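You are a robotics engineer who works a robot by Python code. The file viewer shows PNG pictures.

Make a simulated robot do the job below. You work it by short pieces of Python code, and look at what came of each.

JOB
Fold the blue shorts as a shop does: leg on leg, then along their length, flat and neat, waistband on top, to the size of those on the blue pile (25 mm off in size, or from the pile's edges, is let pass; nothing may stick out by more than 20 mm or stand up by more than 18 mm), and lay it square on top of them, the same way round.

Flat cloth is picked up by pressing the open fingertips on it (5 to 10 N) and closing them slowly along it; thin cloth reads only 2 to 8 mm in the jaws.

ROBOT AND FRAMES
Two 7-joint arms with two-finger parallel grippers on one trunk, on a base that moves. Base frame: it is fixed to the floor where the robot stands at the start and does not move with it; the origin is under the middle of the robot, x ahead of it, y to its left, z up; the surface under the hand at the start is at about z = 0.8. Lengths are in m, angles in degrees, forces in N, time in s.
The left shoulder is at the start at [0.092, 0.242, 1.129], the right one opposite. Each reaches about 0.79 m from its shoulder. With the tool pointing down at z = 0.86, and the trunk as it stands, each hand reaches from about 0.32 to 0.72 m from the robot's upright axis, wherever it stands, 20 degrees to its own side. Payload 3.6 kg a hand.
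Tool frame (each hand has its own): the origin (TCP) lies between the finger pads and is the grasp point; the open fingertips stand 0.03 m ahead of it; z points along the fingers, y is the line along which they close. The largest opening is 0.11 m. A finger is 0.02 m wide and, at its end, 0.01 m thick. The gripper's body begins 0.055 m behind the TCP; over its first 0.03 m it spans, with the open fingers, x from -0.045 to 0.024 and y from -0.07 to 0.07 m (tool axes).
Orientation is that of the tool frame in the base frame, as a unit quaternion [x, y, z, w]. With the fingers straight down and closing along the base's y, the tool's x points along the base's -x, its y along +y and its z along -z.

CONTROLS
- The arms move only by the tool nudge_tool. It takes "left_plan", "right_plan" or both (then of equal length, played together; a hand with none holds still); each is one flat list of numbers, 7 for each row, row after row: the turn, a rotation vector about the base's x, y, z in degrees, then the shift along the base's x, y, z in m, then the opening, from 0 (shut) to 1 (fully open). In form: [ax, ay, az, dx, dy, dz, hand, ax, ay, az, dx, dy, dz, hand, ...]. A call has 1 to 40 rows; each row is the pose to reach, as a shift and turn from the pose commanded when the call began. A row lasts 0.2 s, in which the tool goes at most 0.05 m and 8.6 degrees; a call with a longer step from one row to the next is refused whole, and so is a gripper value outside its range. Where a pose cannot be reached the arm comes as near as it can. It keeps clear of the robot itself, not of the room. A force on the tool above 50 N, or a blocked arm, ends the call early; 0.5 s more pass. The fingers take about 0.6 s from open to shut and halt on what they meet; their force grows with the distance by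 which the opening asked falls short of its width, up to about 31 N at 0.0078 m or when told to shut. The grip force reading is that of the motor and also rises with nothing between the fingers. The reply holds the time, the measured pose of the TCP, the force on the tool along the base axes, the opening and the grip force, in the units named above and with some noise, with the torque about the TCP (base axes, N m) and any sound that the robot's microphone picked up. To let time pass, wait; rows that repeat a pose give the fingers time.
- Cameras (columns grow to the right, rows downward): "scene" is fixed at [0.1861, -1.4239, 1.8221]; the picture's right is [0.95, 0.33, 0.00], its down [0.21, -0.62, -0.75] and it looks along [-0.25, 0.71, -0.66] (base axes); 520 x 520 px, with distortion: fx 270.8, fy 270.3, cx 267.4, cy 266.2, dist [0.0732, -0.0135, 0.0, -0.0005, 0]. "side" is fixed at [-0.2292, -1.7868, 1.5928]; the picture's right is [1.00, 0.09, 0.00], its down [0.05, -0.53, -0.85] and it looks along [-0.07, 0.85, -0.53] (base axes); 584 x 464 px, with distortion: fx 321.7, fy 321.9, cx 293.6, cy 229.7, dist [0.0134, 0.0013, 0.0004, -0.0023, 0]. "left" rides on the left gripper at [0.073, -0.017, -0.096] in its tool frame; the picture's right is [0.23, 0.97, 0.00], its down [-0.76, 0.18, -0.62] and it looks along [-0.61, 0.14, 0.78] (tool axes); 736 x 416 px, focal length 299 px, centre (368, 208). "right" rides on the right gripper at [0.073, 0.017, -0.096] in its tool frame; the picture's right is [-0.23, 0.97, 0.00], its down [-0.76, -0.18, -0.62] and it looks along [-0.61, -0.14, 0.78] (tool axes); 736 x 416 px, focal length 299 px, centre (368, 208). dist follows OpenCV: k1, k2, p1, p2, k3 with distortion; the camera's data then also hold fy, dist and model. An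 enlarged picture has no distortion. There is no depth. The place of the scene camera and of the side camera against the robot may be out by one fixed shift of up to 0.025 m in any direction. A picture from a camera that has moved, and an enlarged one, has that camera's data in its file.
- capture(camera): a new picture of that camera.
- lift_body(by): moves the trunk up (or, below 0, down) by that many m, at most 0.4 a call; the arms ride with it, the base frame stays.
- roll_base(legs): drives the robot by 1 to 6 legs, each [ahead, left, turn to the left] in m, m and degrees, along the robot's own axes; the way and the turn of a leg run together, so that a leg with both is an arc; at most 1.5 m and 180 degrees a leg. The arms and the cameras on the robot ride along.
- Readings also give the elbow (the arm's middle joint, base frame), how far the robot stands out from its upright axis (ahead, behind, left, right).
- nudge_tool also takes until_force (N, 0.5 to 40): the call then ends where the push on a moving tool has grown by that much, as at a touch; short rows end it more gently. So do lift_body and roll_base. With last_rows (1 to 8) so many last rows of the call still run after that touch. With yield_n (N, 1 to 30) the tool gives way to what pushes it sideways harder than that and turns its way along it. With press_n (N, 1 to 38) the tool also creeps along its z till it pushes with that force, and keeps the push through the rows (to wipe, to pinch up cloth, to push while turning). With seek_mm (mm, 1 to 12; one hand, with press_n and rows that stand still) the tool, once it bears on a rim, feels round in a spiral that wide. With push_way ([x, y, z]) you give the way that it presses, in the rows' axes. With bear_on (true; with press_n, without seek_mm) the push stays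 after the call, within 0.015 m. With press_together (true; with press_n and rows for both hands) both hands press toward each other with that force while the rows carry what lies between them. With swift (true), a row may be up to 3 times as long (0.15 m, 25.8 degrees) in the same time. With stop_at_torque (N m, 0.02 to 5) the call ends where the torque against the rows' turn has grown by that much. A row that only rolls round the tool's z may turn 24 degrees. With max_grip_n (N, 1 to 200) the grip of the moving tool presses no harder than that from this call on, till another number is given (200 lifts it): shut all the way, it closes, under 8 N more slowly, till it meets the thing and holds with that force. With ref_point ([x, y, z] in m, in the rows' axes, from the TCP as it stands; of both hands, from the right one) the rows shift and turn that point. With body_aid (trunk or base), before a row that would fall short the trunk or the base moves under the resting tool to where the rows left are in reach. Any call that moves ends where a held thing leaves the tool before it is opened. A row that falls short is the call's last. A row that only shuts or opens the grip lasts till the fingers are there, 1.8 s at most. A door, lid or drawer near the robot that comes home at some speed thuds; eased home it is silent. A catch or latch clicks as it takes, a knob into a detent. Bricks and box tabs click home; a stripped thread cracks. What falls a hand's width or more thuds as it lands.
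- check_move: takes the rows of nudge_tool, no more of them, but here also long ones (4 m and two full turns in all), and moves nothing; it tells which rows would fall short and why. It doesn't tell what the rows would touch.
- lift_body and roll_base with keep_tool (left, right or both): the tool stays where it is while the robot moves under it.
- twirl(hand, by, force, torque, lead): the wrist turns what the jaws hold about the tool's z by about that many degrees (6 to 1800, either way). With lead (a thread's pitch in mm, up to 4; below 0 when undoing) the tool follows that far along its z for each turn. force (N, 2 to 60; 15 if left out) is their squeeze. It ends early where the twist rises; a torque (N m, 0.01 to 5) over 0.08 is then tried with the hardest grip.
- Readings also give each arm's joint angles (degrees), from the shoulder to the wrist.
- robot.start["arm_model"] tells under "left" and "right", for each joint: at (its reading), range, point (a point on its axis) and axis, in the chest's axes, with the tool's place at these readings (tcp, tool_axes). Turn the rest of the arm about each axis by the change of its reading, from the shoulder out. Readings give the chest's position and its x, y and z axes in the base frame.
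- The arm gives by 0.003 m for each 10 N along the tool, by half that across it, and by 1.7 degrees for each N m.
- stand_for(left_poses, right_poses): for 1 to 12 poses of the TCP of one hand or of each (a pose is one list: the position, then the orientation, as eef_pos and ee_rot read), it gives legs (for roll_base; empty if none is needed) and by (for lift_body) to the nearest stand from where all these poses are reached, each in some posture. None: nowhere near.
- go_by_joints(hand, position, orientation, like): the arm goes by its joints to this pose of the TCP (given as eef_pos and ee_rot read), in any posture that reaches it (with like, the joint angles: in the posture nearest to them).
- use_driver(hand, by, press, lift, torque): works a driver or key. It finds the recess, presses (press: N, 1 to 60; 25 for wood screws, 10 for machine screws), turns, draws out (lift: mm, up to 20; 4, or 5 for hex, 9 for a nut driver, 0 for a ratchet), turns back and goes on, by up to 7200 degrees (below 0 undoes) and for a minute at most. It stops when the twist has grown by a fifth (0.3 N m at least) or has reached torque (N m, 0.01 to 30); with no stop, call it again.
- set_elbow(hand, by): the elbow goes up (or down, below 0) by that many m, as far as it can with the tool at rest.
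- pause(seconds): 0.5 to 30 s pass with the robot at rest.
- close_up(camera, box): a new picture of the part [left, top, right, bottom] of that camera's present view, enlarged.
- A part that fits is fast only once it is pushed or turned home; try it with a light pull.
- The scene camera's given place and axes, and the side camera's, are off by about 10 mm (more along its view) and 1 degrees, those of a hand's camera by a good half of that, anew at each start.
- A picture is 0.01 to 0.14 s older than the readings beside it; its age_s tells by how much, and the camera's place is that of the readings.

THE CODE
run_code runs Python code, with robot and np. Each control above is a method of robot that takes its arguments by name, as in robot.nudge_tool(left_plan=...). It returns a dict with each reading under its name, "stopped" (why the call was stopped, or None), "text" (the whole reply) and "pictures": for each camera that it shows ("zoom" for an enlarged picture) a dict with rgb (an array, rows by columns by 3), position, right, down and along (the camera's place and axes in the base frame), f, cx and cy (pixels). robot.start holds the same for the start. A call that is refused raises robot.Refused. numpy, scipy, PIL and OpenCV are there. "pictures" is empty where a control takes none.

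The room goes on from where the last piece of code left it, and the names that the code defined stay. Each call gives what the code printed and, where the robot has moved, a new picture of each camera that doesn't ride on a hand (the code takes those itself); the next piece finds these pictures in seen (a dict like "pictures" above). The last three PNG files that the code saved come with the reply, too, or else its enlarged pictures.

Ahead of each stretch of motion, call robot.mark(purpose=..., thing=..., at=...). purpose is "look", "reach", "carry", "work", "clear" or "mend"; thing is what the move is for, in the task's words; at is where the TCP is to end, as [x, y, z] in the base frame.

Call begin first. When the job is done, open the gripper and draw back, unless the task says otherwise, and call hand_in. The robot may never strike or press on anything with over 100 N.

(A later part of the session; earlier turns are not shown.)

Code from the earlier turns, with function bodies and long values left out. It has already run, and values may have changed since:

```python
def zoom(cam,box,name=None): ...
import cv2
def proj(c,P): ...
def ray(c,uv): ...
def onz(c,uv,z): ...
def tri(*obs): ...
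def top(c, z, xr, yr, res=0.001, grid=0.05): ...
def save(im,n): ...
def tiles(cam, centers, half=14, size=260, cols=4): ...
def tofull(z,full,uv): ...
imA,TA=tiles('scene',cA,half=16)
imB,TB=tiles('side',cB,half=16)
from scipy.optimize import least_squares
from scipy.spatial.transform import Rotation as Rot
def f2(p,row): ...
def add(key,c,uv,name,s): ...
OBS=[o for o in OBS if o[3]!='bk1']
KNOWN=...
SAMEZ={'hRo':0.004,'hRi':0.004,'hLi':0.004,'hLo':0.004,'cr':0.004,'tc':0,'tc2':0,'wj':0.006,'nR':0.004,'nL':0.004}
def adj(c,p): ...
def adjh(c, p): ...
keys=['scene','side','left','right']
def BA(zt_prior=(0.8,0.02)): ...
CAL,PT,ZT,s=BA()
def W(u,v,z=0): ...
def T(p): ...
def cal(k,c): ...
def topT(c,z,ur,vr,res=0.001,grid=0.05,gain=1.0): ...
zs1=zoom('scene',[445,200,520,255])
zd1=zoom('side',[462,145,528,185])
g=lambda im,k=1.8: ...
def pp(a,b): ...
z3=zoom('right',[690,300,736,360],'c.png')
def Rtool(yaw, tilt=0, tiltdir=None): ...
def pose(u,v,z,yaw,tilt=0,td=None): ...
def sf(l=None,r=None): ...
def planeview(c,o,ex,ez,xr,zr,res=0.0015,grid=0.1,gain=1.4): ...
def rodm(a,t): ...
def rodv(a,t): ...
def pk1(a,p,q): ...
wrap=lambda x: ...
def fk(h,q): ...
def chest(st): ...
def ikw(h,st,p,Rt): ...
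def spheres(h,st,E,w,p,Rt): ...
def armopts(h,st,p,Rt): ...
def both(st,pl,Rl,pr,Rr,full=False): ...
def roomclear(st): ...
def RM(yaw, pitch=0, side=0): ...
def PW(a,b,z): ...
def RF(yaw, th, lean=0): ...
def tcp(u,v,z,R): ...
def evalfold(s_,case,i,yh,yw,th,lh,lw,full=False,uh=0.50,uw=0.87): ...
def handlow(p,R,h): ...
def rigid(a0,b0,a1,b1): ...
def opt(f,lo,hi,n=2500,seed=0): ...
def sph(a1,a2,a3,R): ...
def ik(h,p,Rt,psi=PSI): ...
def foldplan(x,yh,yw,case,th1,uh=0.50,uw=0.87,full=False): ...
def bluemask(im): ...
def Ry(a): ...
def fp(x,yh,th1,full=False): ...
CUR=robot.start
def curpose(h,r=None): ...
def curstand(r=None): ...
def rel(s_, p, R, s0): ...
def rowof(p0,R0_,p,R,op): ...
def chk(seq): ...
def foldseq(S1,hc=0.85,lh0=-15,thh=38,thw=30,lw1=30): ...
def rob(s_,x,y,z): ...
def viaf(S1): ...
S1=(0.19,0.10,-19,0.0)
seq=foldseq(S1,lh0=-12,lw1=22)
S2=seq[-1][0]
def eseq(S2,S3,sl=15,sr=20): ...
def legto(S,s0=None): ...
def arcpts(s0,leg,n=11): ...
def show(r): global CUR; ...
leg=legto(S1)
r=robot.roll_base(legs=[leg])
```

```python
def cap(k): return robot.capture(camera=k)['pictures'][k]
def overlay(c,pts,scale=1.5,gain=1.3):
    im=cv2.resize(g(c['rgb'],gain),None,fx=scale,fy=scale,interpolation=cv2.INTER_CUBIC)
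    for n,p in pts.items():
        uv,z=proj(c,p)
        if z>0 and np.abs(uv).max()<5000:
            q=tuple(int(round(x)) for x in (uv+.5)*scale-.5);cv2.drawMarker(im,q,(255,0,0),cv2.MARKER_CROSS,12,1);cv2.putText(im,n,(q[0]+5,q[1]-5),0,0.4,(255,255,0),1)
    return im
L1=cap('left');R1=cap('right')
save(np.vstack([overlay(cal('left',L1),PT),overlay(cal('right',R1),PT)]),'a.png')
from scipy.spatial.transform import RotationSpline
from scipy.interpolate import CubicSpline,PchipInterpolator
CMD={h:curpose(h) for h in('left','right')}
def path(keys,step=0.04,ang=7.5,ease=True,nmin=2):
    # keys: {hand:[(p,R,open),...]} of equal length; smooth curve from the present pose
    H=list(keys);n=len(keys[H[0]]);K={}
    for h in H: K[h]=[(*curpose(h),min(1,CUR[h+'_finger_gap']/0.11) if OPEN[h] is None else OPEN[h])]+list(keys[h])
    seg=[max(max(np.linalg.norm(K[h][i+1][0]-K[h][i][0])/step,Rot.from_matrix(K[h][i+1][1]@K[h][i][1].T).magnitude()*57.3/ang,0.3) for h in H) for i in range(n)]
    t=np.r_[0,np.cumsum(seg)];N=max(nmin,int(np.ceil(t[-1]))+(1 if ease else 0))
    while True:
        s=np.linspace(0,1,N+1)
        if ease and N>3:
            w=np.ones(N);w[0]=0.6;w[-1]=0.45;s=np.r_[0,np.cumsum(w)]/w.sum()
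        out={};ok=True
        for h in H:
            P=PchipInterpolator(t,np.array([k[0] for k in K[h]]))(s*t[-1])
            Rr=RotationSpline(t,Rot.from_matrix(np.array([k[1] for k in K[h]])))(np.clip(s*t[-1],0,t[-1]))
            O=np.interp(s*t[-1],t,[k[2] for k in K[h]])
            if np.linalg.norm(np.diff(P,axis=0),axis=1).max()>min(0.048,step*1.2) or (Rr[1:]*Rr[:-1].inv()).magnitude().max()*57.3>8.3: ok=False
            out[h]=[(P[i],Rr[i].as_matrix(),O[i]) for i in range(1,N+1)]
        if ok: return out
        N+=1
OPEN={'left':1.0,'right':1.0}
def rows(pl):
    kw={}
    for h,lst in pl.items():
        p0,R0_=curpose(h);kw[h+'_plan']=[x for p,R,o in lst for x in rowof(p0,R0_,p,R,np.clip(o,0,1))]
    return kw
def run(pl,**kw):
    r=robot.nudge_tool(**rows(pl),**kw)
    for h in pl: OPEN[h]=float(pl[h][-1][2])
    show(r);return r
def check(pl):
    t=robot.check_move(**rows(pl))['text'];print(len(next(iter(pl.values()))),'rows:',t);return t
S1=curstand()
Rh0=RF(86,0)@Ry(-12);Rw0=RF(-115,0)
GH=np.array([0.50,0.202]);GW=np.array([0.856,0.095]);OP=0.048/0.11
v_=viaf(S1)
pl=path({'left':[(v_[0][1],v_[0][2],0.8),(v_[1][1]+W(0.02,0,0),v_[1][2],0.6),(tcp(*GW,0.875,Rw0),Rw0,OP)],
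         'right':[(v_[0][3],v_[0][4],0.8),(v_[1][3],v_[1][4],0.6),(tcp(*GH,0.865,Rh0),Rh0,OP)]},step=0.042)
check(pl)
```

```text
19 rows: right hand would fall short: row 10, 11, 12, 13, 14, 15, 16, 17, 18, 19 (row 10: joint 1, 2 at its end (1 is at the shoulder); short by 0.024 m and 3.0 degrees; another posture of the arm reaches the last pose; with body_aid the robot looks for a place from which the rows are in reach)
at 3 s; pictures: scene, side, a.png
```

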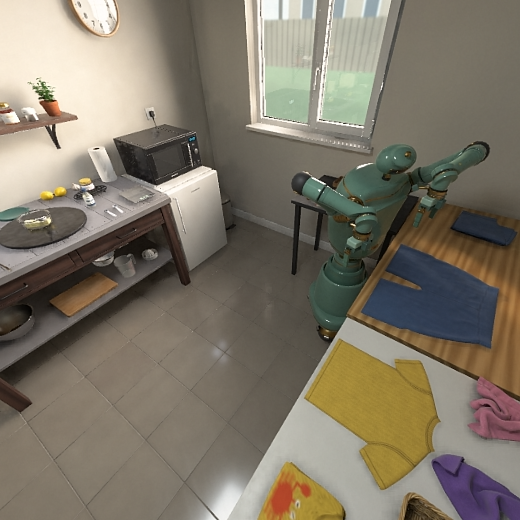

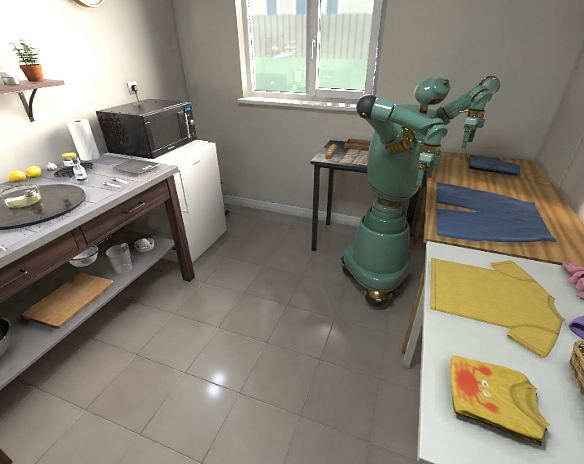

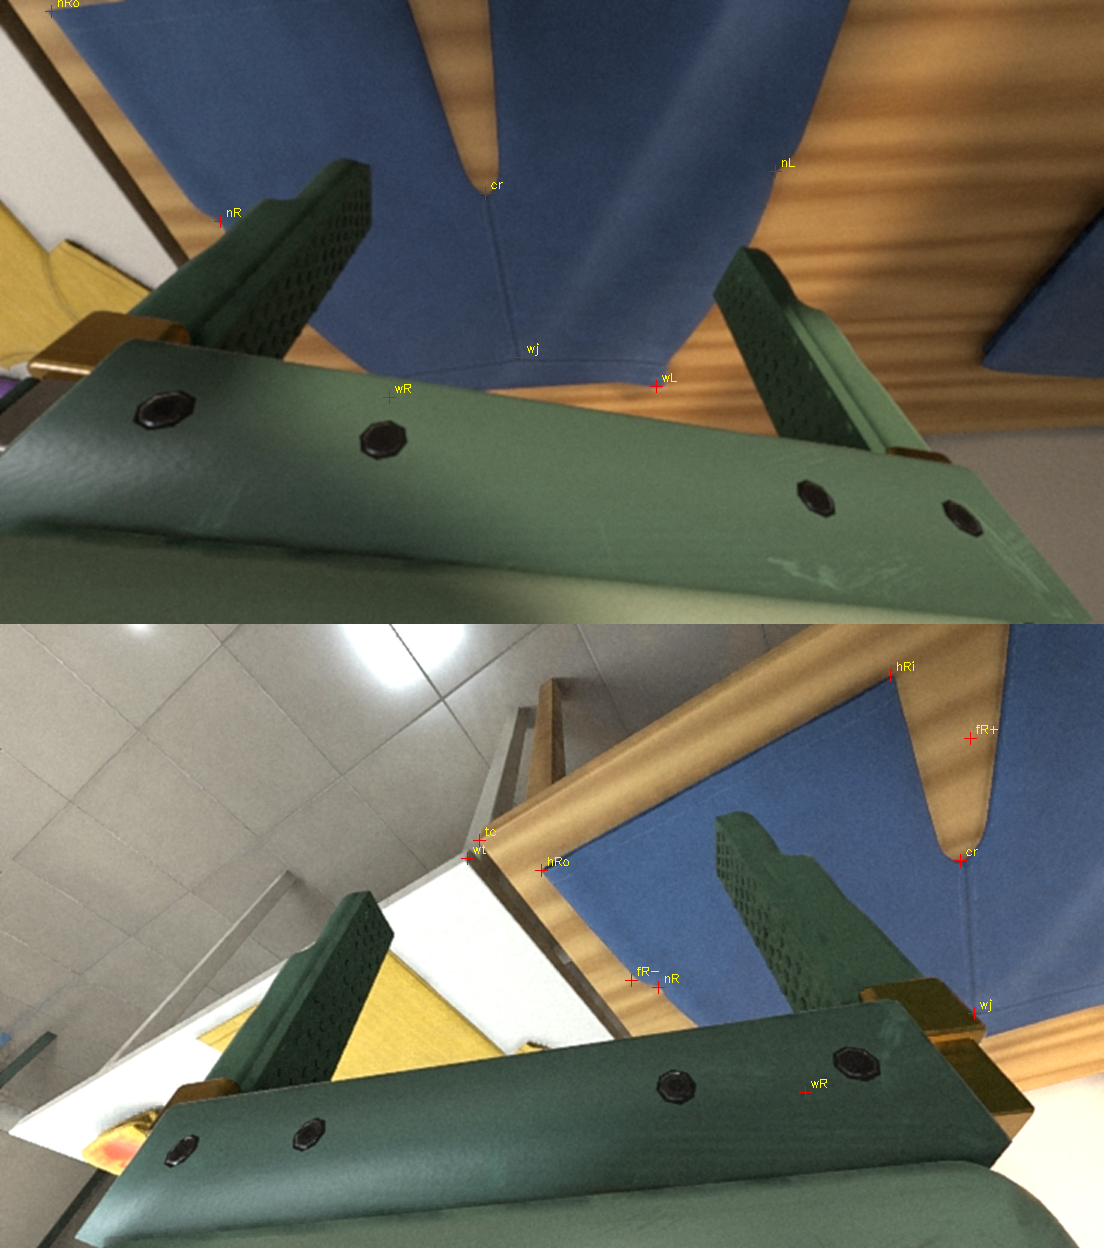

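```python
def mkpl(x1,y1,z1_,x2,y2,z2_,l1=0,l2=0):
    return path({'left':[(v_[0][1]+W(0.03,0.03,0),v_[0][2],0.8),(v_[1][1]+W(0.04,0,0),v_[1][2],0.6),(tcp(*GW,0.875,Rw0),Rw0,OP)],
         'right':[(rob(S1,x1,y1,z1_),RF(-19+30,0,l1),0.8),(rob(S1,x2,y2,z2_),RF(-19+70,l2),0.6),(tcp(*GH,0.865,Rh0),Rh0,OP)]},step=0.042)
for a_ in[(0.40,-0.27,0.93,0.41,-0.02,0.90),(0.45,-0.27,0.95,0.46,-0.02,0.91),(0.50,-0.27,0.95,0.48,0.0,0.91),(0.38,-0.27,0.90,0.38,-0.02,0.89),(0.45,-0.27,0.93,0.44,-0.02,0.90,15,15),(0.42,-0.27,0.93,0.42,-0.02,0.90,25,25)]:
    print(a_);check(mkpl(*a_))
```

```text
(0.4, -0.27, 0.93, 0.41, -0.02, 0.9)
19 rows: right hand would fall short: row 10, 11, 12, 13, 14, 15, 16, 17, 18, 19 (row 10: joint 1, 2 at its end (1 is at the shoulder); short by 0.025 m and 3.0 degrees; another posture of the arm reaches the last pose; with body_aid the robot looks for a place from which the rows are in reach)
(0.45, -0.27, 0.95, 0.46, -0.02, 0.91)
21 rows: right hand would fall short: row 10, 11, 12, 13, 14, 15, 16, 17, 18, 19, 20, 21 (row 10: joint 1, 2 at its end (1 is at the shoulder); short by 0.006 m and 1.0 degrees; another posture of the arm reaches the last pose; with body_aid the robot looks for a place from which the rows are in reach)
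(0.5, -0.27, 0.95, 0.48, 0.0, 0.91)
22 rows: right hand would fall short: row 11, 12, 13, 14, 15, 16, 17, 18, 19, 20, 21, 22 (row 11: joint 1, 2 at its end (1 is at the shoulder); short by 0.033 m and 4.0 degrees; another posture of the arm reaches the last pose; with body_aid the robot looks for a place from which the rows are in reach)
(0.38, -0.27, 0.9, 0.38, -0.02, 0.89)
19 rows: right hand would fall short: row 10, 11, 12, 13, 14, 15, 16, 17, 18, 19 (row 10: joint 1, 2 at its end (1 is at the shoulder); short by 0.011 m and 1.0 degrees; another posture of the arm reaches the last pose; with body_aid the robot looks for a place from which the rows are in reach)
(0.45, -0.27, 0.93, 0.44, -0.02, 0.9, 15, 15)
21 rows: right hand would fall short: row 12, 13, 14, 15, 16, 17, 18, 19, 20, 21 (row 12: joint 1, 2 at its end (1 is at the shoulder); short by 0.027 m and 4.0 degrees; another posture of the arm reaches the last pose; with body_aid the robot looks for a place from which the rows are in reach)
(0.42, -0.27, 0.93, 0.42, -0.02, 0.9, 25, 25)
20 rows: right hand would fall short: row 3, 4, 12, 13, 14, 15, 16, 17, 18, 19, 20 (row 3: joint 4 at its end (1 is at the shoulder); short by 0.029 m and 6.0 degrees; another posture of the arm reaches the last pose; with body_aid the robot looks for a place from which the rows are in reach)
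at 3 s; pictures: scene, side
```

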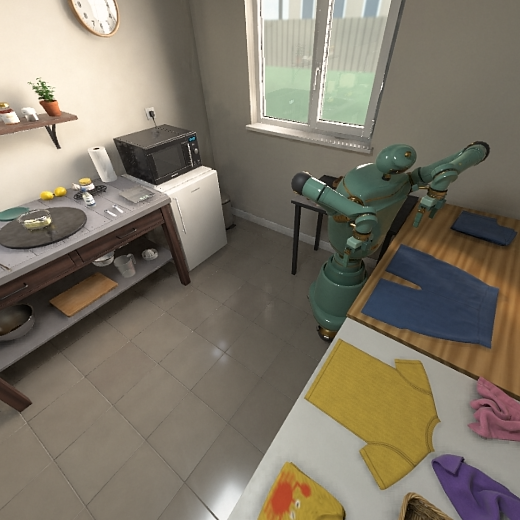

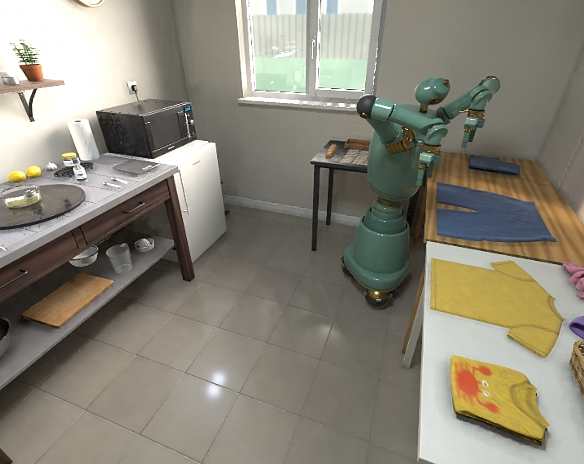

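```python
print(chk(viaf(S1)+foldseq(S1,lh0=-12,lw1=22)))
def fkw(h,q,s_=None):
    cp,cR=chest(curstand() if s_ is None else s_);p,R,P=fk(h,np.radians(q));return cp+cR@p,cR@R,cp+P@cR.T
o=both(S1,tcp(*GW,0.875,Rw0),Rw0,tcp(*GH,0.865,Rh0),Rh0,True);print(o)
q0=np.array(CUR['right_joint angles']);q1=o[5]
for k in np.linspace(0,1,11):
    p,R,P=fkw('right',q0+(q1-q0)*k);print(round(k,1),T(p).round(3),T(R[:,2]).round(2),'elbow',T(P[3]).round(2))
for a_ in[(0.40,-0.27,0.98,0.41,-0.02,0.93),(0.36,-0.30,0.90,0.41,-0.02,0.90),(0.42,-0.40,0.90,0.44,-0.05,0.90),(0.35,-0.40,0.88,0.42,-0.10,0.89),(0.33,-0.25,0.95,0.38,-0.02,0.92)]:
    print(a_);check(mkpl(*a_))
```

```text
every row is in reach
(np.float64(0.014327032174881703), np.float64(0.05814393390749284), np.float64(0.014327032174881703), np.float64(0.04294775667566676), array([  92.,   26.,  -77.,   62.,  116., -114.,  -23.]), array([  88.,  -17.,  -91.,   99.,  106., -101.,   42.]))
0.0 [ 0.338 -0.343  1.051] [ 0.    0.01 -1.  ] elbow [ 0.06 -0.36  1.32]
0.1 [ 0.365 -0.347  1.022] [ 0.09  0.16 -0.98] elbow [ 0.06 -0.41  1.25]
0.2 [ 0.401 -0.335  0.989] [ 0.15  0.31 -0.94] elbow [ 0.09 -0.44  1.18]
0.3 [ 0.442 -0.305  0.957] [ 0.15  0.43 -0.89] elbow [ 0.13 -0.46  1.12]
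0.4 [ 0.484 -0.256  0.93 ] [ 0.11  0.52 -0.84] elbow [ 0.19 -0.46  1.06]
0.5 [ 0.522 -0.19   0.913] [ 0.05  0.58 -0.82] elbow [ 0.26 -0.44  1.02]
0.6 [ 0.548 -0.112  0.903] [-0.03  0.58 -0.82] elbow [ 0.34 -0.4   1.  ]
0.7 [ 0.559 -0.029  0.9  ] [-0.09  0.53 -0.84] elbow [ 0.4  -0.35  1.  ]
0.8 [0.553 0.053 0.9  ] [-0.12  0.44 -0.89] elbow [ 0.45 -0.29  1.01]
0.9 [0.533 0.128 0.898] [-0.08  0.32 -0.94] elbow [ 0.49 -0.21  1.03]
1.0 [0.502 0.192 0.893] [ 0.03  0.2  -0.98] elbow [ 0.5  -0.13  1.06]
(0.4, -0.27, 0.98, 0.41, -0.02, 0.93)
19 rows: right hand would fall short: row 10, 11, 12, 13, 14, 15, 16, 17, 18, 19 (row 10: joint 1, 2 at its end (1 is at the shoulder); short by 0.017 m and 2.0 degrees; another posture of the arm reaches the last pose; with body_aid the robot looks for a place from which the rows are in reach)
(0.36, -0.3, 0.9, 0.41, -0.02, 0.9)
20 rows: right hand would fall short: row 11, 12, 13, 14, 15, 16, 17, 18, 19, 20 (row 11: joint 1, 2 at its end (1 is at the shoulder); short by 0.031 m and 4.0 degrees; another posture of the arm reaches the last pose; with body_aid the robot looks for a place from which the rows are in reach)
(0.42, -0.4, 0.9, 0.44, -0.05, 0.9)
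25 rows: right hand would fall short: row 14, 15, 16, 17, 18, 19, 20, 21, 22, 23, 24, 25 (row 14: joint 1, 2 at its end (1 is at the shoulder); short by 0.014 m and 1.0 degrees; another posture of the arm reaches the last pose; with body_aid the robot looks for a place from which the rows are in reach)
(0.35, -0.4, 0.88, 0.42, -0.1, 0.89)
24 rows: every row is in reach
(0.33, -0.25, 0.95, 0.38, -0.02, 0.92)
18 rows: right hand would fall short: row 3, 4, 5, 6, 7, 10, 11, 12, 13, 14, 15, 16, 17, 18 (row 3: joint 4 at its end (1 is at the shoulder); short by 0.031 m and 5.0 degrees; another posture of the arm reaches the last pose; with body_aid the robot looks for a place from which the rows are in reach)
at 3 s; pictures: scene, side
```

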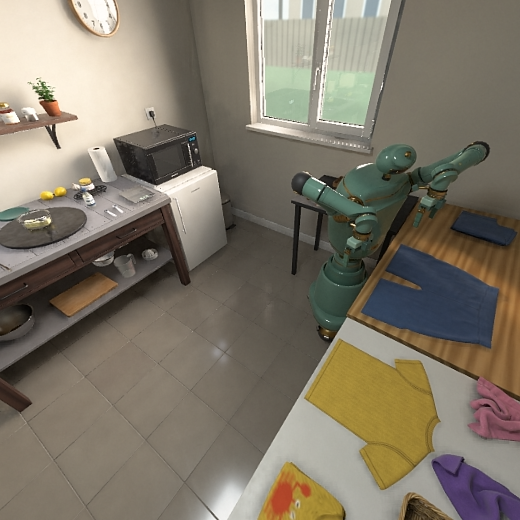

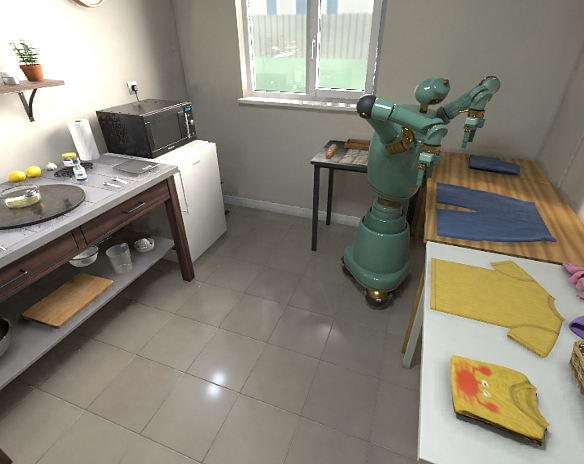

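```python
pl=path({'left':[(W(0.70,0.06,1.05),RF(-70,0),0.7),(tcp(*GW,0.87,Rw0),Rw0,OP)]},step=0.042)
t=check(pl)
if 'every row' in t:
    robot.mark(purpose='reach',thing='the blue shorts, left side seam at the waist',at=list(map(float,tcp(*GW,0.802,Rw0))))
    run(pl)
    robot.mark(purpose='reach',thing='the blue shorts, left side seam at the hem',at=list(map(float,tcp(*GH,0.802,Rh0))))
    r=robot.go_by_joints(hand='right',position=list(map(float,tcp(*GH,0.868,Rh0))),orientation=list(map(float,Rot.from_matrix(Rh0).as_quat())),like=[80,-14,-90,98,100,-103,40]);show(r)
    L2=cap('left');R2=cap('right')
    def fing(p,R,gap): return {'%d%d%d'%(i,j,k):p+R@np.array([sx,sy*(gap/2+th),0]) for i,sx in enumerate((-0.01,0.01)) for j,sy in enumerate((-1,1)) for k,th in enumerate((0,0.01))}
    save(np.vstack([overlay(cal('left',L2),{**PT,**fing(W(*GW,0.802),Rw0,0.048)}),overlay(cal('right',R2),{**PT,**fing(W(*GH,0.802),RF(86,0),0.048)})]),'a.png')
```

```text
14 rows: every row is in reach
t 6.8 stopped None stand [  0.188   0.103 -18.9    -0.   ]
  left tcp [0.8552 0.0958 0.9013] tip [0.8551 0.0958 0.8713] z [-0. -0. -1.] y [ 0.91 -0.42 -0.  ] F [-0.1, 0.0, -0.1] gap 0.0469 grip 0.1 q [  86   24  -67   62  112 -121  -21]
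  right tcp [ 0.3405 -0.3448  1.0514] tip [ 0.3405 -0.3446  1.0214] z [ 0.    0.01 -1.  ] y [0.32 0.95 0.01] F [0.2, 0.0, -0.1] gap 0.1099 grip 0.0 q [ 37 131 -18 140 149 -84  52]
Traceback (most recent call last):
  File "code28", line 8, in <module>
    r=robot.go_by_joints(hand='right',position=list(map(float,tcp(*GH,0.868,Rh0))),orientation=list(map(float,Rot.from_matrix(Rh0).as_quat())),like=[80,-14,-90,98,100,-103,40]);show(r)
Refused: it found no way there; nothing moved
at 7 s; pictures: scene, side
```

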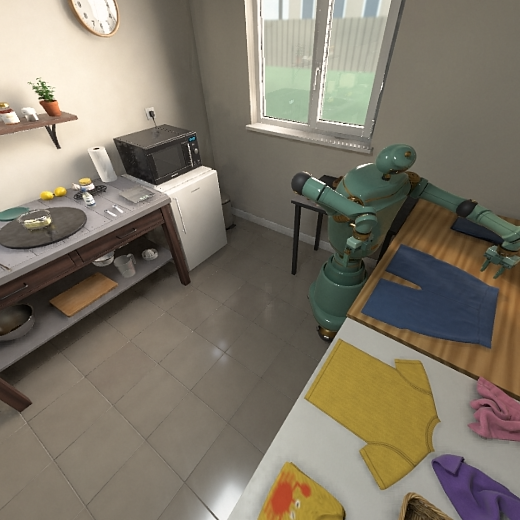

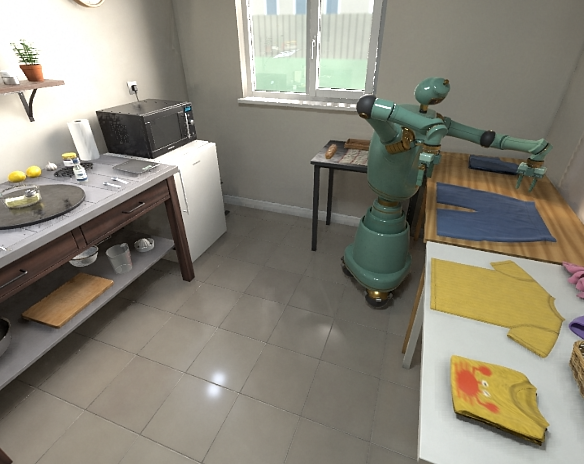

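```python
show(robot.check_move(right_plan=[0,0,0,0,0,0,1])) if 0 else None
q0=np.array(CUR['right_joint angles']);q1=np.array([80,-14,-90,98,100,-103,40.])
ks=[]
for k in(0.2,0.4,0.6,0.8):
    p,R,P=fkw('right',q0+(q1-q0)*k);ks.append((p,R,1-k*(1-OP)))
ks.append((tcp(*GH,0.868,Rh0),Rh0,OP))
plR=path({'right':ks},step=0.04)
check(plR)
plR2={'right':plR['right']+[(tcp(*GH,0.802,Rh0),Rh0,OP)]};check(plR2)
```

```text
20 rows: every row is in reach
21 rows: every row is in reach
at 7 s; pictures: scene, side
```

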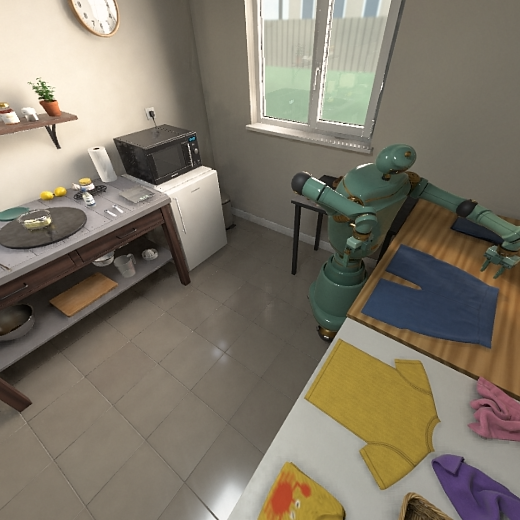

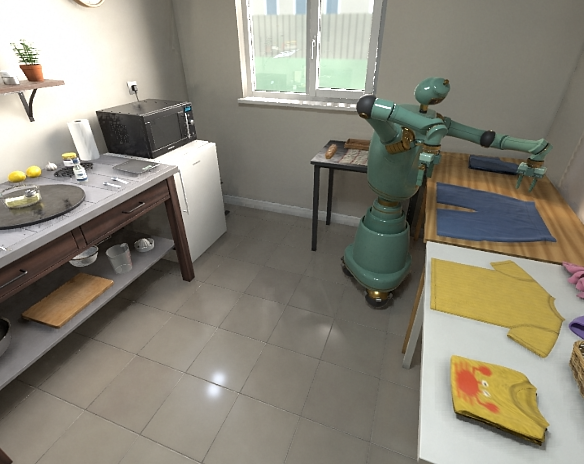

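```python
robot.mark(purpose='reach',thing='the blue shorts, left side seam at the hem',at=list(map(float,tcp(*GH,0.802,Rh0))))
run(plR)
L2=cap('left');R2=cap('right')
def fing(p,R,gap): return {' '*(1+i*4+j*2+k):p+R@np.array([sx,sy*(gap/2+th),0]) for i,sx in enumerate((-0.01,0.01)) for j,sy in enumerate((-1,1)) for k,th in enumerate((0,0.01))}
save(np.vstack([overlay(cal('left',L2),{**PT,**fing(W(*GW,0.802),Rw0,0.048)}),overlay(cal('right',R2),{**PT,**fing(W(*GH,0.802),RF(86,0),0.048)})]),'a.png')
```

```text
t 11.2 stopped None stand [  0.188   0.103 -18.9    -0.001]
  left tcp [0.8552 0.0953 0.9012] tip [0.8549 0.0953 0.8712] z [-0.01 -0.   -1.  ] y [ 0.91 -0.42 -0.01] F [0.0, 0.1, 0.0] gap 0.0469 grip 0.0 q [  87   24  -67   62  112 -121  -21]
  right tcp [0.4989 0.1963 0.8976] tip [0.4995 0.2025 0.8683] z [ 0.02  0.21 -0.98] y [-1.    0.07 -0.  ] F [0.7, -0.3, -0.5] gap 0.049 grip 0.0 q [  67  -20  -78   99  105 -131   50]
at 11 s; pictures: scene, side, a.png
```

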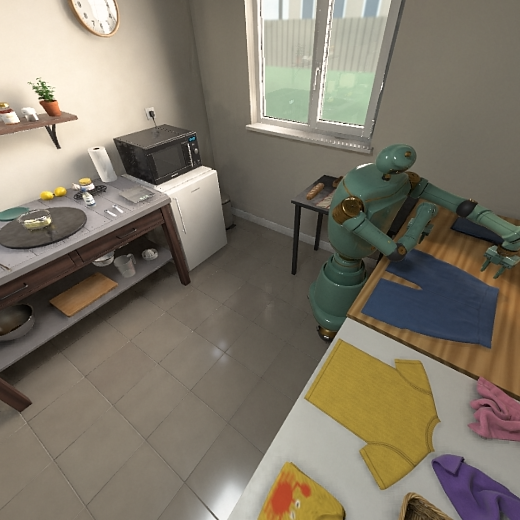

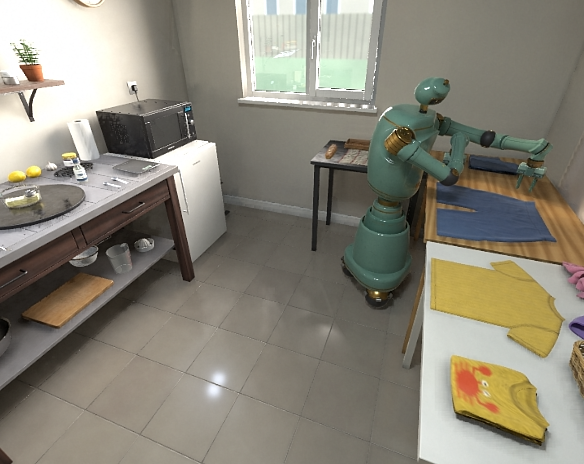

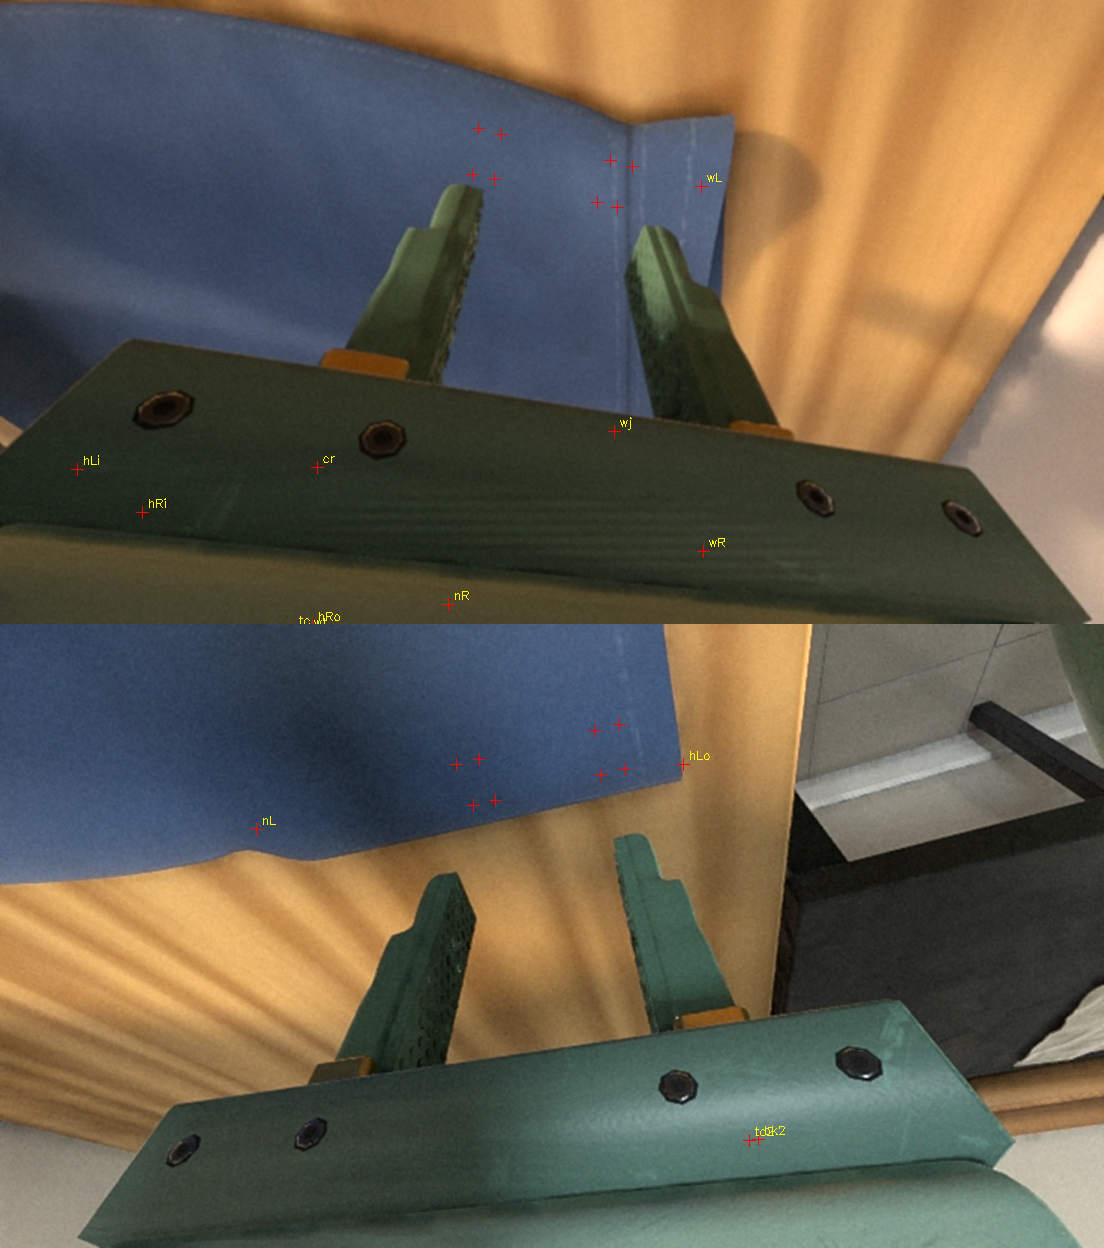

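```python
def f15(p,row=0): return ((p[0]+.5)/1.5-.5,(p[1]-624*row+.5)/1.5-.5)
crop=lambda c,x,y,s=4,w=60,h=45:cv2.resize(g(c['rgb'][max(y-h,0):y+h,max(x-w,0):x+w],1.6),None,fx=s,fy=s,interpolation=cv2.INTER_CUBIC)
save(cv2.resize(g(L1['rgb'][:300],1.7),None,fx=2,fy=2,interpolation=cv2.INTER_CUBIC),'a.png')
save(cv2.resize(g(R1['rgb'][:300],1.4),None,fx=2,fy=2,interpolation=cv2.INTER_CUBIC),'b.png')
zl=zoom('side',[500,145,560,205]);zs_=zoom('scene',[470,235,520,300])
save(np.hstack([g(zl['rgb'],1.4)[:464],g(zs_['rgb'],1.4)[:464]]),'c.png');print(zl['rgb'].shape,zs_['rgb'].shape)
```

```text
Traceback (most recent call last):
  File "code31", line 7, in <module>
    save(np.hstack([g(zl['rgb'],1.4)[:464],g(zs_['rgb'],1.4)[:464]]),'c.png');print(zl['rgb'].shape,zs_['rgb'].shape)
         ~~~~~~~~~^^^^^^^^^^^^^^^^^^^^^^^^^^^^^^^^^^^^^^^^^^^^^^^^^^
ValueError: all the input array dimensions except for the concatenation axis must match exactly, but along dimension 0, the array at index 0 has size 462 and the array at index 1 has size 464
at 11 s; pictures: a.png, b.png
```

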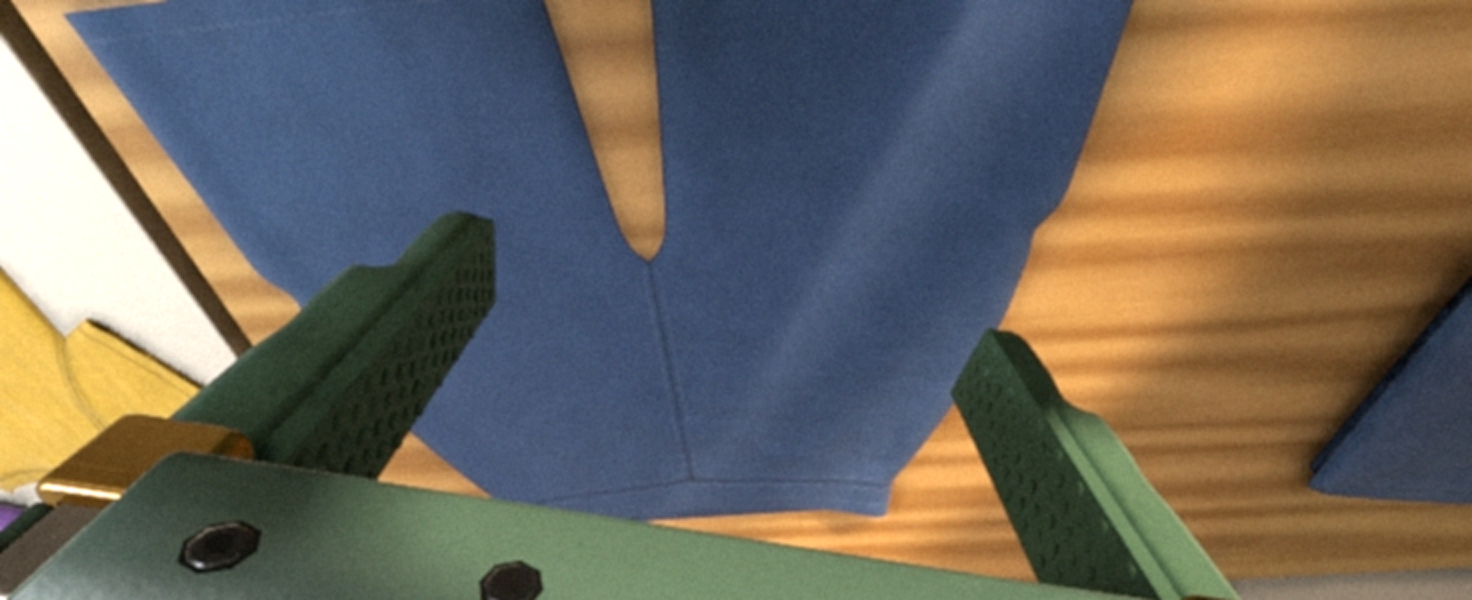

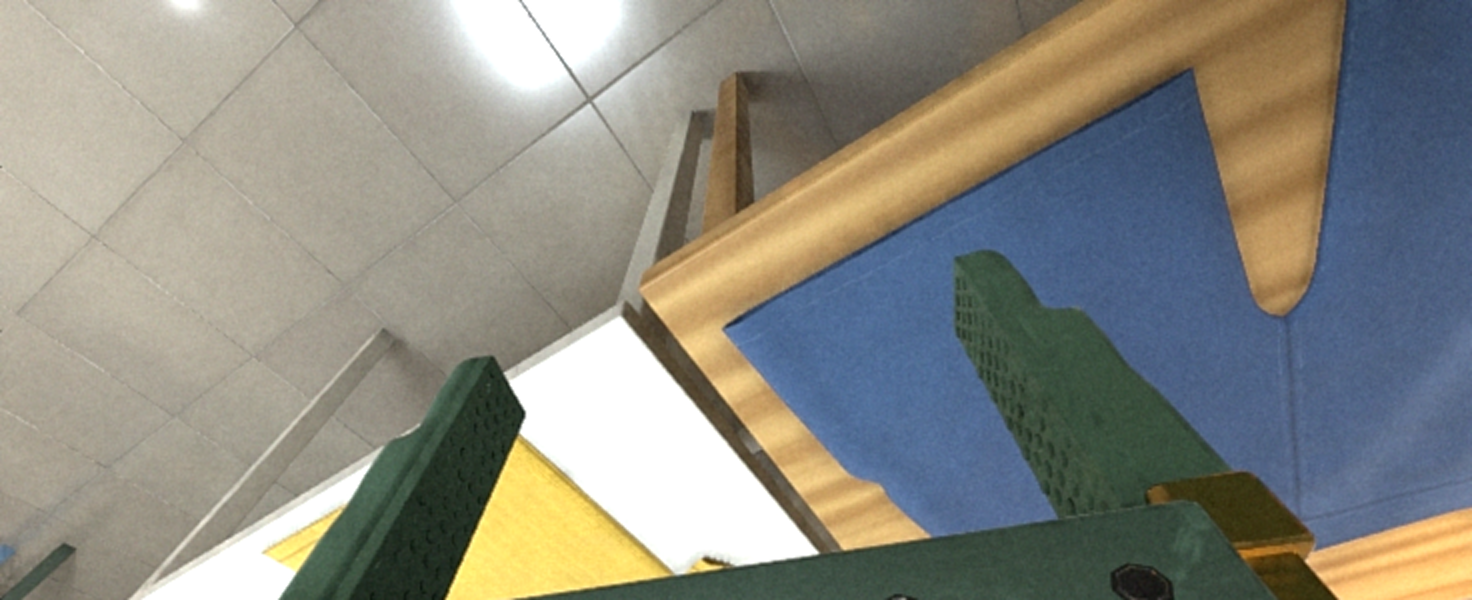

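```python
for uv,n in [((66,15),'hRo'),((649,262),'cr'),((692,480),'wj'),((885,515),'wL'),((1035,232),'nL'),((889,483),'sL')]: add('left',L1,f2(uv,0),n,0.7 if n[0]!='n' else 2)
for uv,n in [((724,327),'hRo'),((1194,69),'hRi'),((1285,317),'cr'),((641,290),'tc'),((622,317),'wt'),((880,484),'nR')]: add('right',R1,f2(uv,0),n,0.7 if n[0]!='n' else 2)
for uv,n in [((734,115),'wL'),((630,124),'sL')]: add('left',L2,f15(uv),n,1)
for uv,n in [((682,779),'hLo'),((249,850),'nL')]: add('right',R2,f15(uv,1),n,1 if n[0]!='n' else 3)
add('scene',TA[5],(319,370),'sL',3);add('side',TB[5],(321,391),'sL',3)
add('left',L2,f15((630,124)),'sL',1)
h2=lambda a,row=0:((a[0]+.5)/2-.5,(a[1]-1040*row+.5)/2-.5)
for n,a_,b_ in [('p_wn',(252,269),(141,1319)),('p_sn',(233,303),(140,1342)),('p_wf',(729,402),(668,1378)),('p_sf',(720,445),(678,1411)),('p_h1',(965,563),(967,1482)),('p_h2',(1007,599),(1021,1505)),('p_fn',(110,524),(156,1531)),('p_ff',(852,780),(985,1657))]:
    add('scene',zs1,h2(a_),n,2);add('side',zd1,h2(b_,1),n,2)
add('left',L1,f2((1313,478),0),'p_ff',2)
add('right',z3,(521,295),'p_fn',6)
def BA2(zt_prior=(0.8,0.02)):
    names=sorted(set(o[3] for o in OBS));shots=[]
    def sid(o):
        if o[0] in('scene','side'): return -1
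        key=(o[0],tuple(np.round(o[1]['position'],2)))
        if key not in shots: shots.append(key)
        return shots.index(key)
    si=[sid(o) for o in OBS];ns=len(shots);P0=[]
    for n in names:
        ob=[(cal(o[0],o[1]),o[2]) for o in OBS if o[3]==n]
        P0.append(PT[n] if n in PT else KNOWN[n][0] if n in KNOWN else (tri(*ob)[0] if len(ob)>1 else onz(*ob[0],0.8)))
    x0=np.r_[np.ravel([CAL[k] for k in keys]),0.797,np.zeros(6*ns),np.ravel(P0)]
    def res(x):
        r=[];P=dict(zip(names,x[25+6*ns:].reshape(-1,3)));cache={}
        for (k,c,uv,n,s),j in zip(OBS,si):
            if id(c) not in cache:
                i=keys.index(k);cc=adjh(c,x[6*i:6*i+6])
                cache[id(c)]=adj(cc,x[25+6*j:31+6*j]) if j>=0 else cc
            r+=list((proj(cache[id(c)],P[n])[0]-uv)/s)
        for i,k in enumerate(keys):
            r+=list(x[6*i:6*i+3]/(0.018 if i<2 else 0.005))+list(x[6*i+3:6*i+6]/np.radians(1 if i<2 else 0.6))
        for j in range(ns): r+=list(x[25+6*j:28+6*j]/0.002)+list(x[28+6*j:31+6*j]/np.radians(0.2))
        for n,(p,s) in KNOWN.items():
            if n in P: r+=list((P[n]-p)/s)
        for n,dz in SAMEZ.items(): r.append((P[n][2]-x[24]-dz)/0.002)
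        r.append((x[24]-zt_prior[0])/zt_prior[1])
        return np.array(r)
    s=least_squares(res,x0,loss='soft_l1',x_scale=0.01,max_nfev=25)
    return {k:s.x[6*i:6*i+6] for i,k in enumerate(keys)},dict(zip(names,s.x[25+6*ns:].reshape(-1,3))),s.x[24],s,shots
CAL2,PT2,ZT,s,shots=BA2()
print(ZT,s.cost)
for k in keys: print(k,CAL2[k][:3],np.degrees(CAL2[k][3:]))
for j,k in enumerate(shots): print(k[0],T(s.x[25+6*j:28+6*j]))
for n in PT2: print(n,T(PT2[n]))
print([(o[0],o[3],np.round(e,1)) for o,e in zip(OBS,s.fun[:2*len(OBS)].reshape(-1,2)) if np.abs(e).max()>1.5])
```

```text
0.797199563837833 134.5333516953008
scene [ 0.0061 -0.0032  0.0064] [-0.7914 -1.0872  0.3284]
side [-0.0052  0.0099  0.0035] [0.3635 0.2971 0.3841]
left [0.0006 0.0033 0.0034] [ 0.3204  0.2246 -0.0936]
right [ 0.0011 -0.004  -0.001 ] [-0.35    0.1753  0.0407]
left [-0.0005  0.0003  0.    ]
right [0.0004 0.0005 0.0019]
left [-0.0015  0.0009 -0.0005]
right [-0.0001 -0.0004 -0.0002]
left [-0.0074 -0.0053  0.0005]
right [-0.0004 -0.0006 -0.0027]
bk2 [0.3788 0.8835 0.7975]
cr [ 0.6316 -0.0964  0.8002]
fR+ [ 0.3651 -0.2263  1.0229]
fR- [ 0.3986 -0.3424  1.0225]
hLi [ 0.4426 -0.064   0.8006]
hLo [0.4432 0.2217 0.8024]
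hRi [ 0.4419 -0.1317  0.8008]
hRo [ 0.4429 -0.4145  0.8026]
nL [0.6367 0.1929 0.8019]
nR [ 0.634  -0.385   0.8007]
p_ff [0.9175 0.5105 0.8146]
p_fn [0.6347 0.1495 0.969 ]
p_h1 [0.9392 0.6794 0.8262]
p_h2 [0.9548 0.6627 0.8246]
p_sf [0.8483 0.7207 0.8289]
p_sn [0.6602 0.733  0.83  ]
p_wf [0.8481 0.7538 0.8318]
p_wn [0.6634 0.7718 0.8282]
sL [0.8831 0.1002 0.8076]
tc [ 0.3938 -0.4462  0.7959]
tc2 [0.3921 0.881  0.7973]
wL [0.9223 0.0972 0.8137]
wR [ 0.9247 -0.2933  0.8019]
wj [ 0.8626 -0.0956  0.8038]
wt [ 0.4031 -0.4679  0.7938]
[('side', 'tc', array([ 2.1, -0.3])), ('right', 'hRo', array([-0.4,  1.6])), ('scene', 'p_fn', array([-16.9,  35.2])), ('side', 'p_fn', array([ 47.1, -12.7]))]
at 11 s; pictures: none, as the robot has not moved
```

```python
OBS=[o for o in OBS if not(o[0]=='right' and o[3]=='p_fn')]
for k in(0,):
    print('z3 corner on z=0.822',T(onz(cal('right',z3),(521,295),0.822)),T(onz(cal('right',z3),(532,243),0.808)))
CAL2,PT2,ZT,s,shots=BA2()
print(ZT,s.cost)
for k in keys: print(k,CAL2[k][:3],np.degrees(CAL2[k][3:]))
for j,k in enumerate(shots): print(k[0],T(s.x[25+6*j:28+6*j]),np.degrees(s.x[28+6*j:31+6*j]))
for n in PT2: print(n,T(PT2[n]))
print([(o[0],o[3],np.round(e,1)) for o,e in zip(OBS,s.fun[:2*len(OBS)].reshape(-1,2)) if np.abs(e).max()>1.5])
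# fingertips as seen against told
for k,c,r_ in(('left',L2,CUR),('right',R2,CUR)):
    p,R=curpose(k);gp=CUR[k+'_finger_gap']
    print(k,[((proj(adjh(c,CAL2[k]),p+R@np.array([sx,sy*gp/2,0.03]))[0]+.5)*1.5-.5+[0,624*(k=='right')]).round() for sy in(-1,1) for sx in(0.01,-0.01)])
```

```text
z3 corner on z=0.822 [0.9049 0.4935 0.822 ] [0.8984 0.5051 0.808 ]
0.7946686626695889 19.8573985439718
scene [-0.0014  0.0011 -0.0049] [-0.6848 -0.8972  0.2789]
side [-0.0105  0.01   -0.0099] [0.1863 0.3411 0.2766]
left [0.0003 0.0043 0.002 ] [ 0.1963  0.4685 -0.0062]
right [-0.001  -0.0022  0.0009] [-0.2658  0.3311  0.2441]
left [0.0001 0.0005 0.0004] [ 0.0179 -0.0364  0.0031]
right [0.0002 0.0004 0.0026] [-0.0044 -0.07    0.0244]
left [-0.0009  0.0007 -0.0003] [0.0916 0.0801 0.0446]
right [-0.0001  0.0002 -0.0003] [ 0.026  -0.0141 -0.0064]
left [-0.0015 -0.0012  0.0001] [-0.0231  0.0443 -0.0202]
right [ 0.0006  0.0001 -0.0027] [-0.0214  0.0214 -0.0156]
bk2 [0.3817 0.9078 0.7925]
cr [ 0.6358 -0.0958  0.798 ]
fR+ [ 0.3661 -0.2266  1.022 ]
fR- [ 0.4001 -0.3433  1.0218]
hLi [ 0.4455 -0.0627  0.7982]
hLo [0.4459 0.2262 0.7998]
hRi [ 0.4447 -0.131   0.7982]
hRo [ 0.4452 -0.4161  0.7999]
nL [0.6413 0.197  0.7994]
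nR [ 0.638  -0.3865  0.798 ]
p_ff [0.9277 0.527  0.8088]
p_fn [0.656  0.5445 0.8156]
p_h1 [0.9537 0.7162 0.8138]
p_h2 [0.9697 0.6996 0.812 ]
p_sf [0.8609 0.7592 0.8161]
p_sn [0.6684 0.7701 0.8174]
p_wf [0.8606 0.7928 0.8192]
p_wn [0.6717 0.8097 0.8157]
sL [0.8898 0.1032 0.8061]
tc [ 0.3956 -0.4479  0.7929]
tc2 [0.395  0.9017 0.7943]
wL [0.9296 0.1002 0.8122]
wR [ 0.9319 -0.2938  0.7999]
wj [ 0.8692 -0.0944  0.8018]
wt [ 0.405  -0.4697  0.7908]
[('scene', 'hLo', array([-0.3,  1.7])), ('side', 'tc', array([ 1.8, -0.3])), ('right', 'hRo', array([-0.3,  1.8]))]
left [array([477., 192.]), array([469., 249.]), array([626., 224.]), array([607., 276.])]
right [array([471., 866.]), array([490., 916.]), array([625., 833.]), array([633., 887.])]
at 11 s; pictures: none, as the robot has not moved
```

```python
CAL,PT=CAL2,PT2
GH=np.array([0.503,0.210]);GW=np.array([0.862,0.102])
save(np.vstack([overlay(cal('left',L2),{**fing(W(*GW,0.802),Rw0,0.048)})[:350],overlay(cal('right',R2),{**fing(W(*GH,0.80),RF(86,0),0.048)})[:350]]),'a.png')
check({'left':[(tcp(*GW,0.795,Rw0),Rw0,OP)],'right':[(tcp(*GH,0.795,Rh0),Rh0,OP)]})
```

```text
1 rows: every row is in reach
at 11 s; pictures: scene, side, a.png
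```

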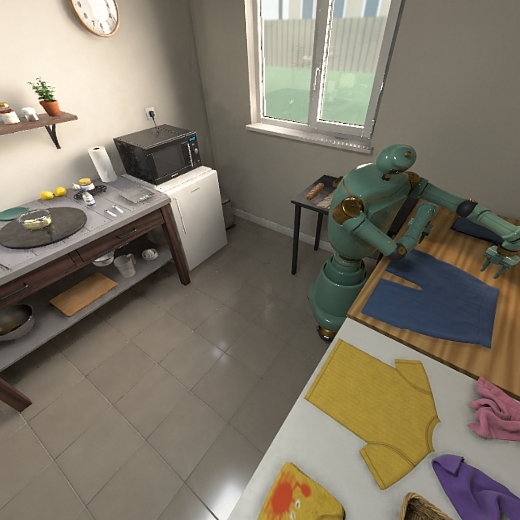

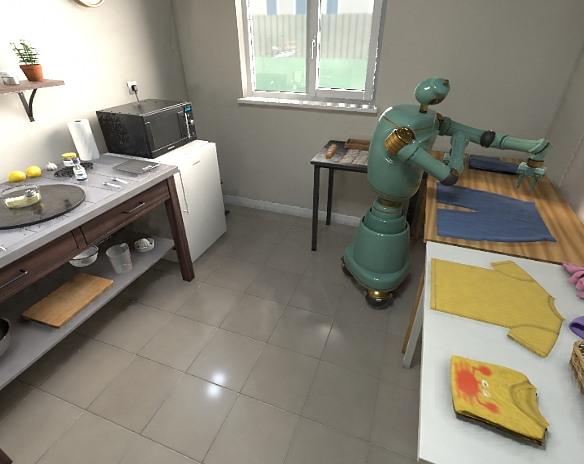

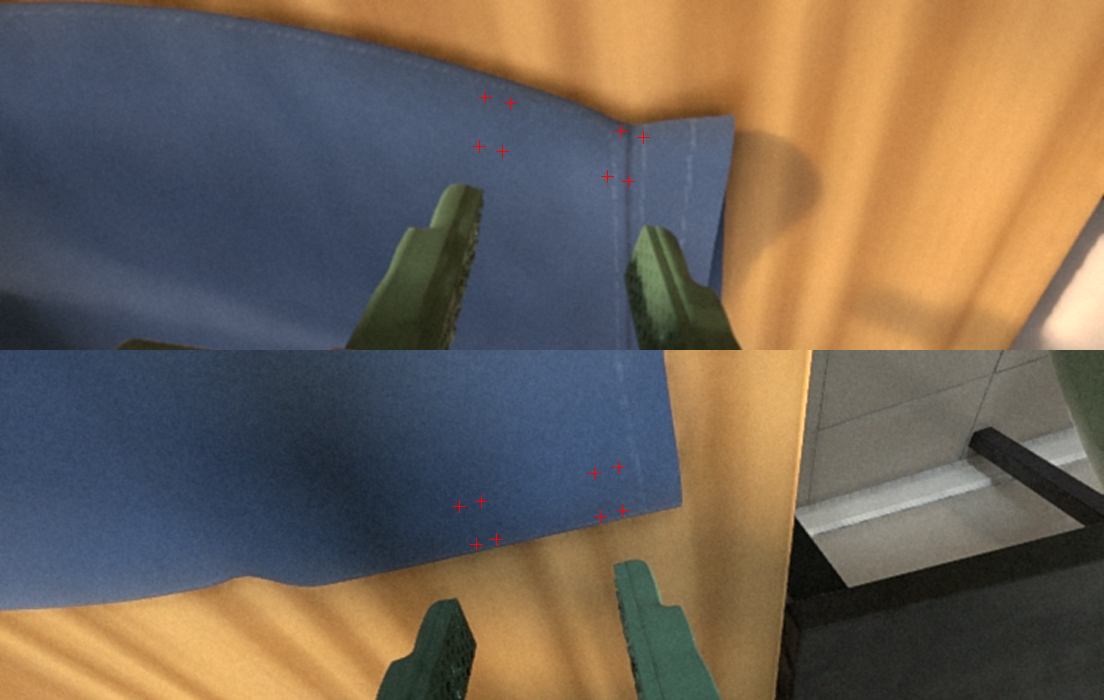

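```python
robot.mark(purpose='reach',thing='the blue shorts, left side seam',at=list(map(float,tcp(*GW,0.80,Rw0))))
run(path({'left':[(tcp(*GW,0.807,Rw0),Rw0,OP)],'right':[(tcp(*GH,0.808,Rh0),Rh0,OP)]},step=0.025))
still=lambda n,o:[0,0,0,0,0,0,float(o)]*n
r=robot.nudge_tool(left_plan=still(3,OP),right_plan=still(3,OP),press_n=7,push_way=[0,0,-1]);show(r);print(r['text'][-400:])
L3=cap('left');R3=cap('right')
save(np.vstack([overlay(L3,{})[:450],overlay(R3,{})[:450]]),'a.png')
```

```text
t 12.6 stopped None stand [  0.188   0.103 -18.9     0.   ]
  left tcp [0.8617 0.1021 0.8364] tip [0.862  0.1021 0.8064] z [ 0.01  0.   -1.  ] y [ 0.91 -0.42  0.01] F [0.0, -0.1, 0.2] gap 0.0469 grip 0.0 q [  80   23  -66   58  101 -111  -30]
  right tcp [0.5031 0.203  0.8386] tip [0.5036 0.2093 0.8093] z [ 0.02  0.21 -0.98] y [-1.    0.07 -0.  ] F [0.2, -1.5, 6.2] gap 0.0462 grip 0.6 q [  57  -19  -80   94   91 -126   39]
t 13.5 stopped None stand [  0.188   0.103 -18.9     0.   ]
  left tcp [0.8617 0.102  0.8313] tip [0.862  0.1019 0.8013] z [ 0.01 -0.   -1.  ] y [ 0.91 -0.42  0.01] F [0.2, -0.3, 4.5] gap 0.0473 grip 0.2 q [  80   23  -66   57  100 -110  -31]
  right tcp [0.5028 0.203  0.8385] tip [0.5034 0.2092 0.8092] z [ 0.02  0.21 -0.98] y [-1.    0.07 -0.01] F [2.5, -1.7, 6.2] gap 0.0462 grip 0.4 q [  57  -19  -80   94   91 -126   39]
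-0.2179, 0.9312]
left joints allow a turn about the tool's z of: [140.0, -200.0]
right joints allow a turn about the tool's z of: [130.0, -210.0]
trunk travel left (down, up): [-0.246, 0.517]
robot x, y, heading: [0.209, 0.0477, -34.9]
stands out: [0.7, 0.32, 0.41, 0.31]
chest position: [0.2681, 0.0044, 1.133]
chest axes: [[0.8054, -0.558, -0.2], [0.5695, 0.822, 0.0002], [0.1643, -0.1141, 0.9798]]
at 13 s; pictures: scene, side, a.png
```

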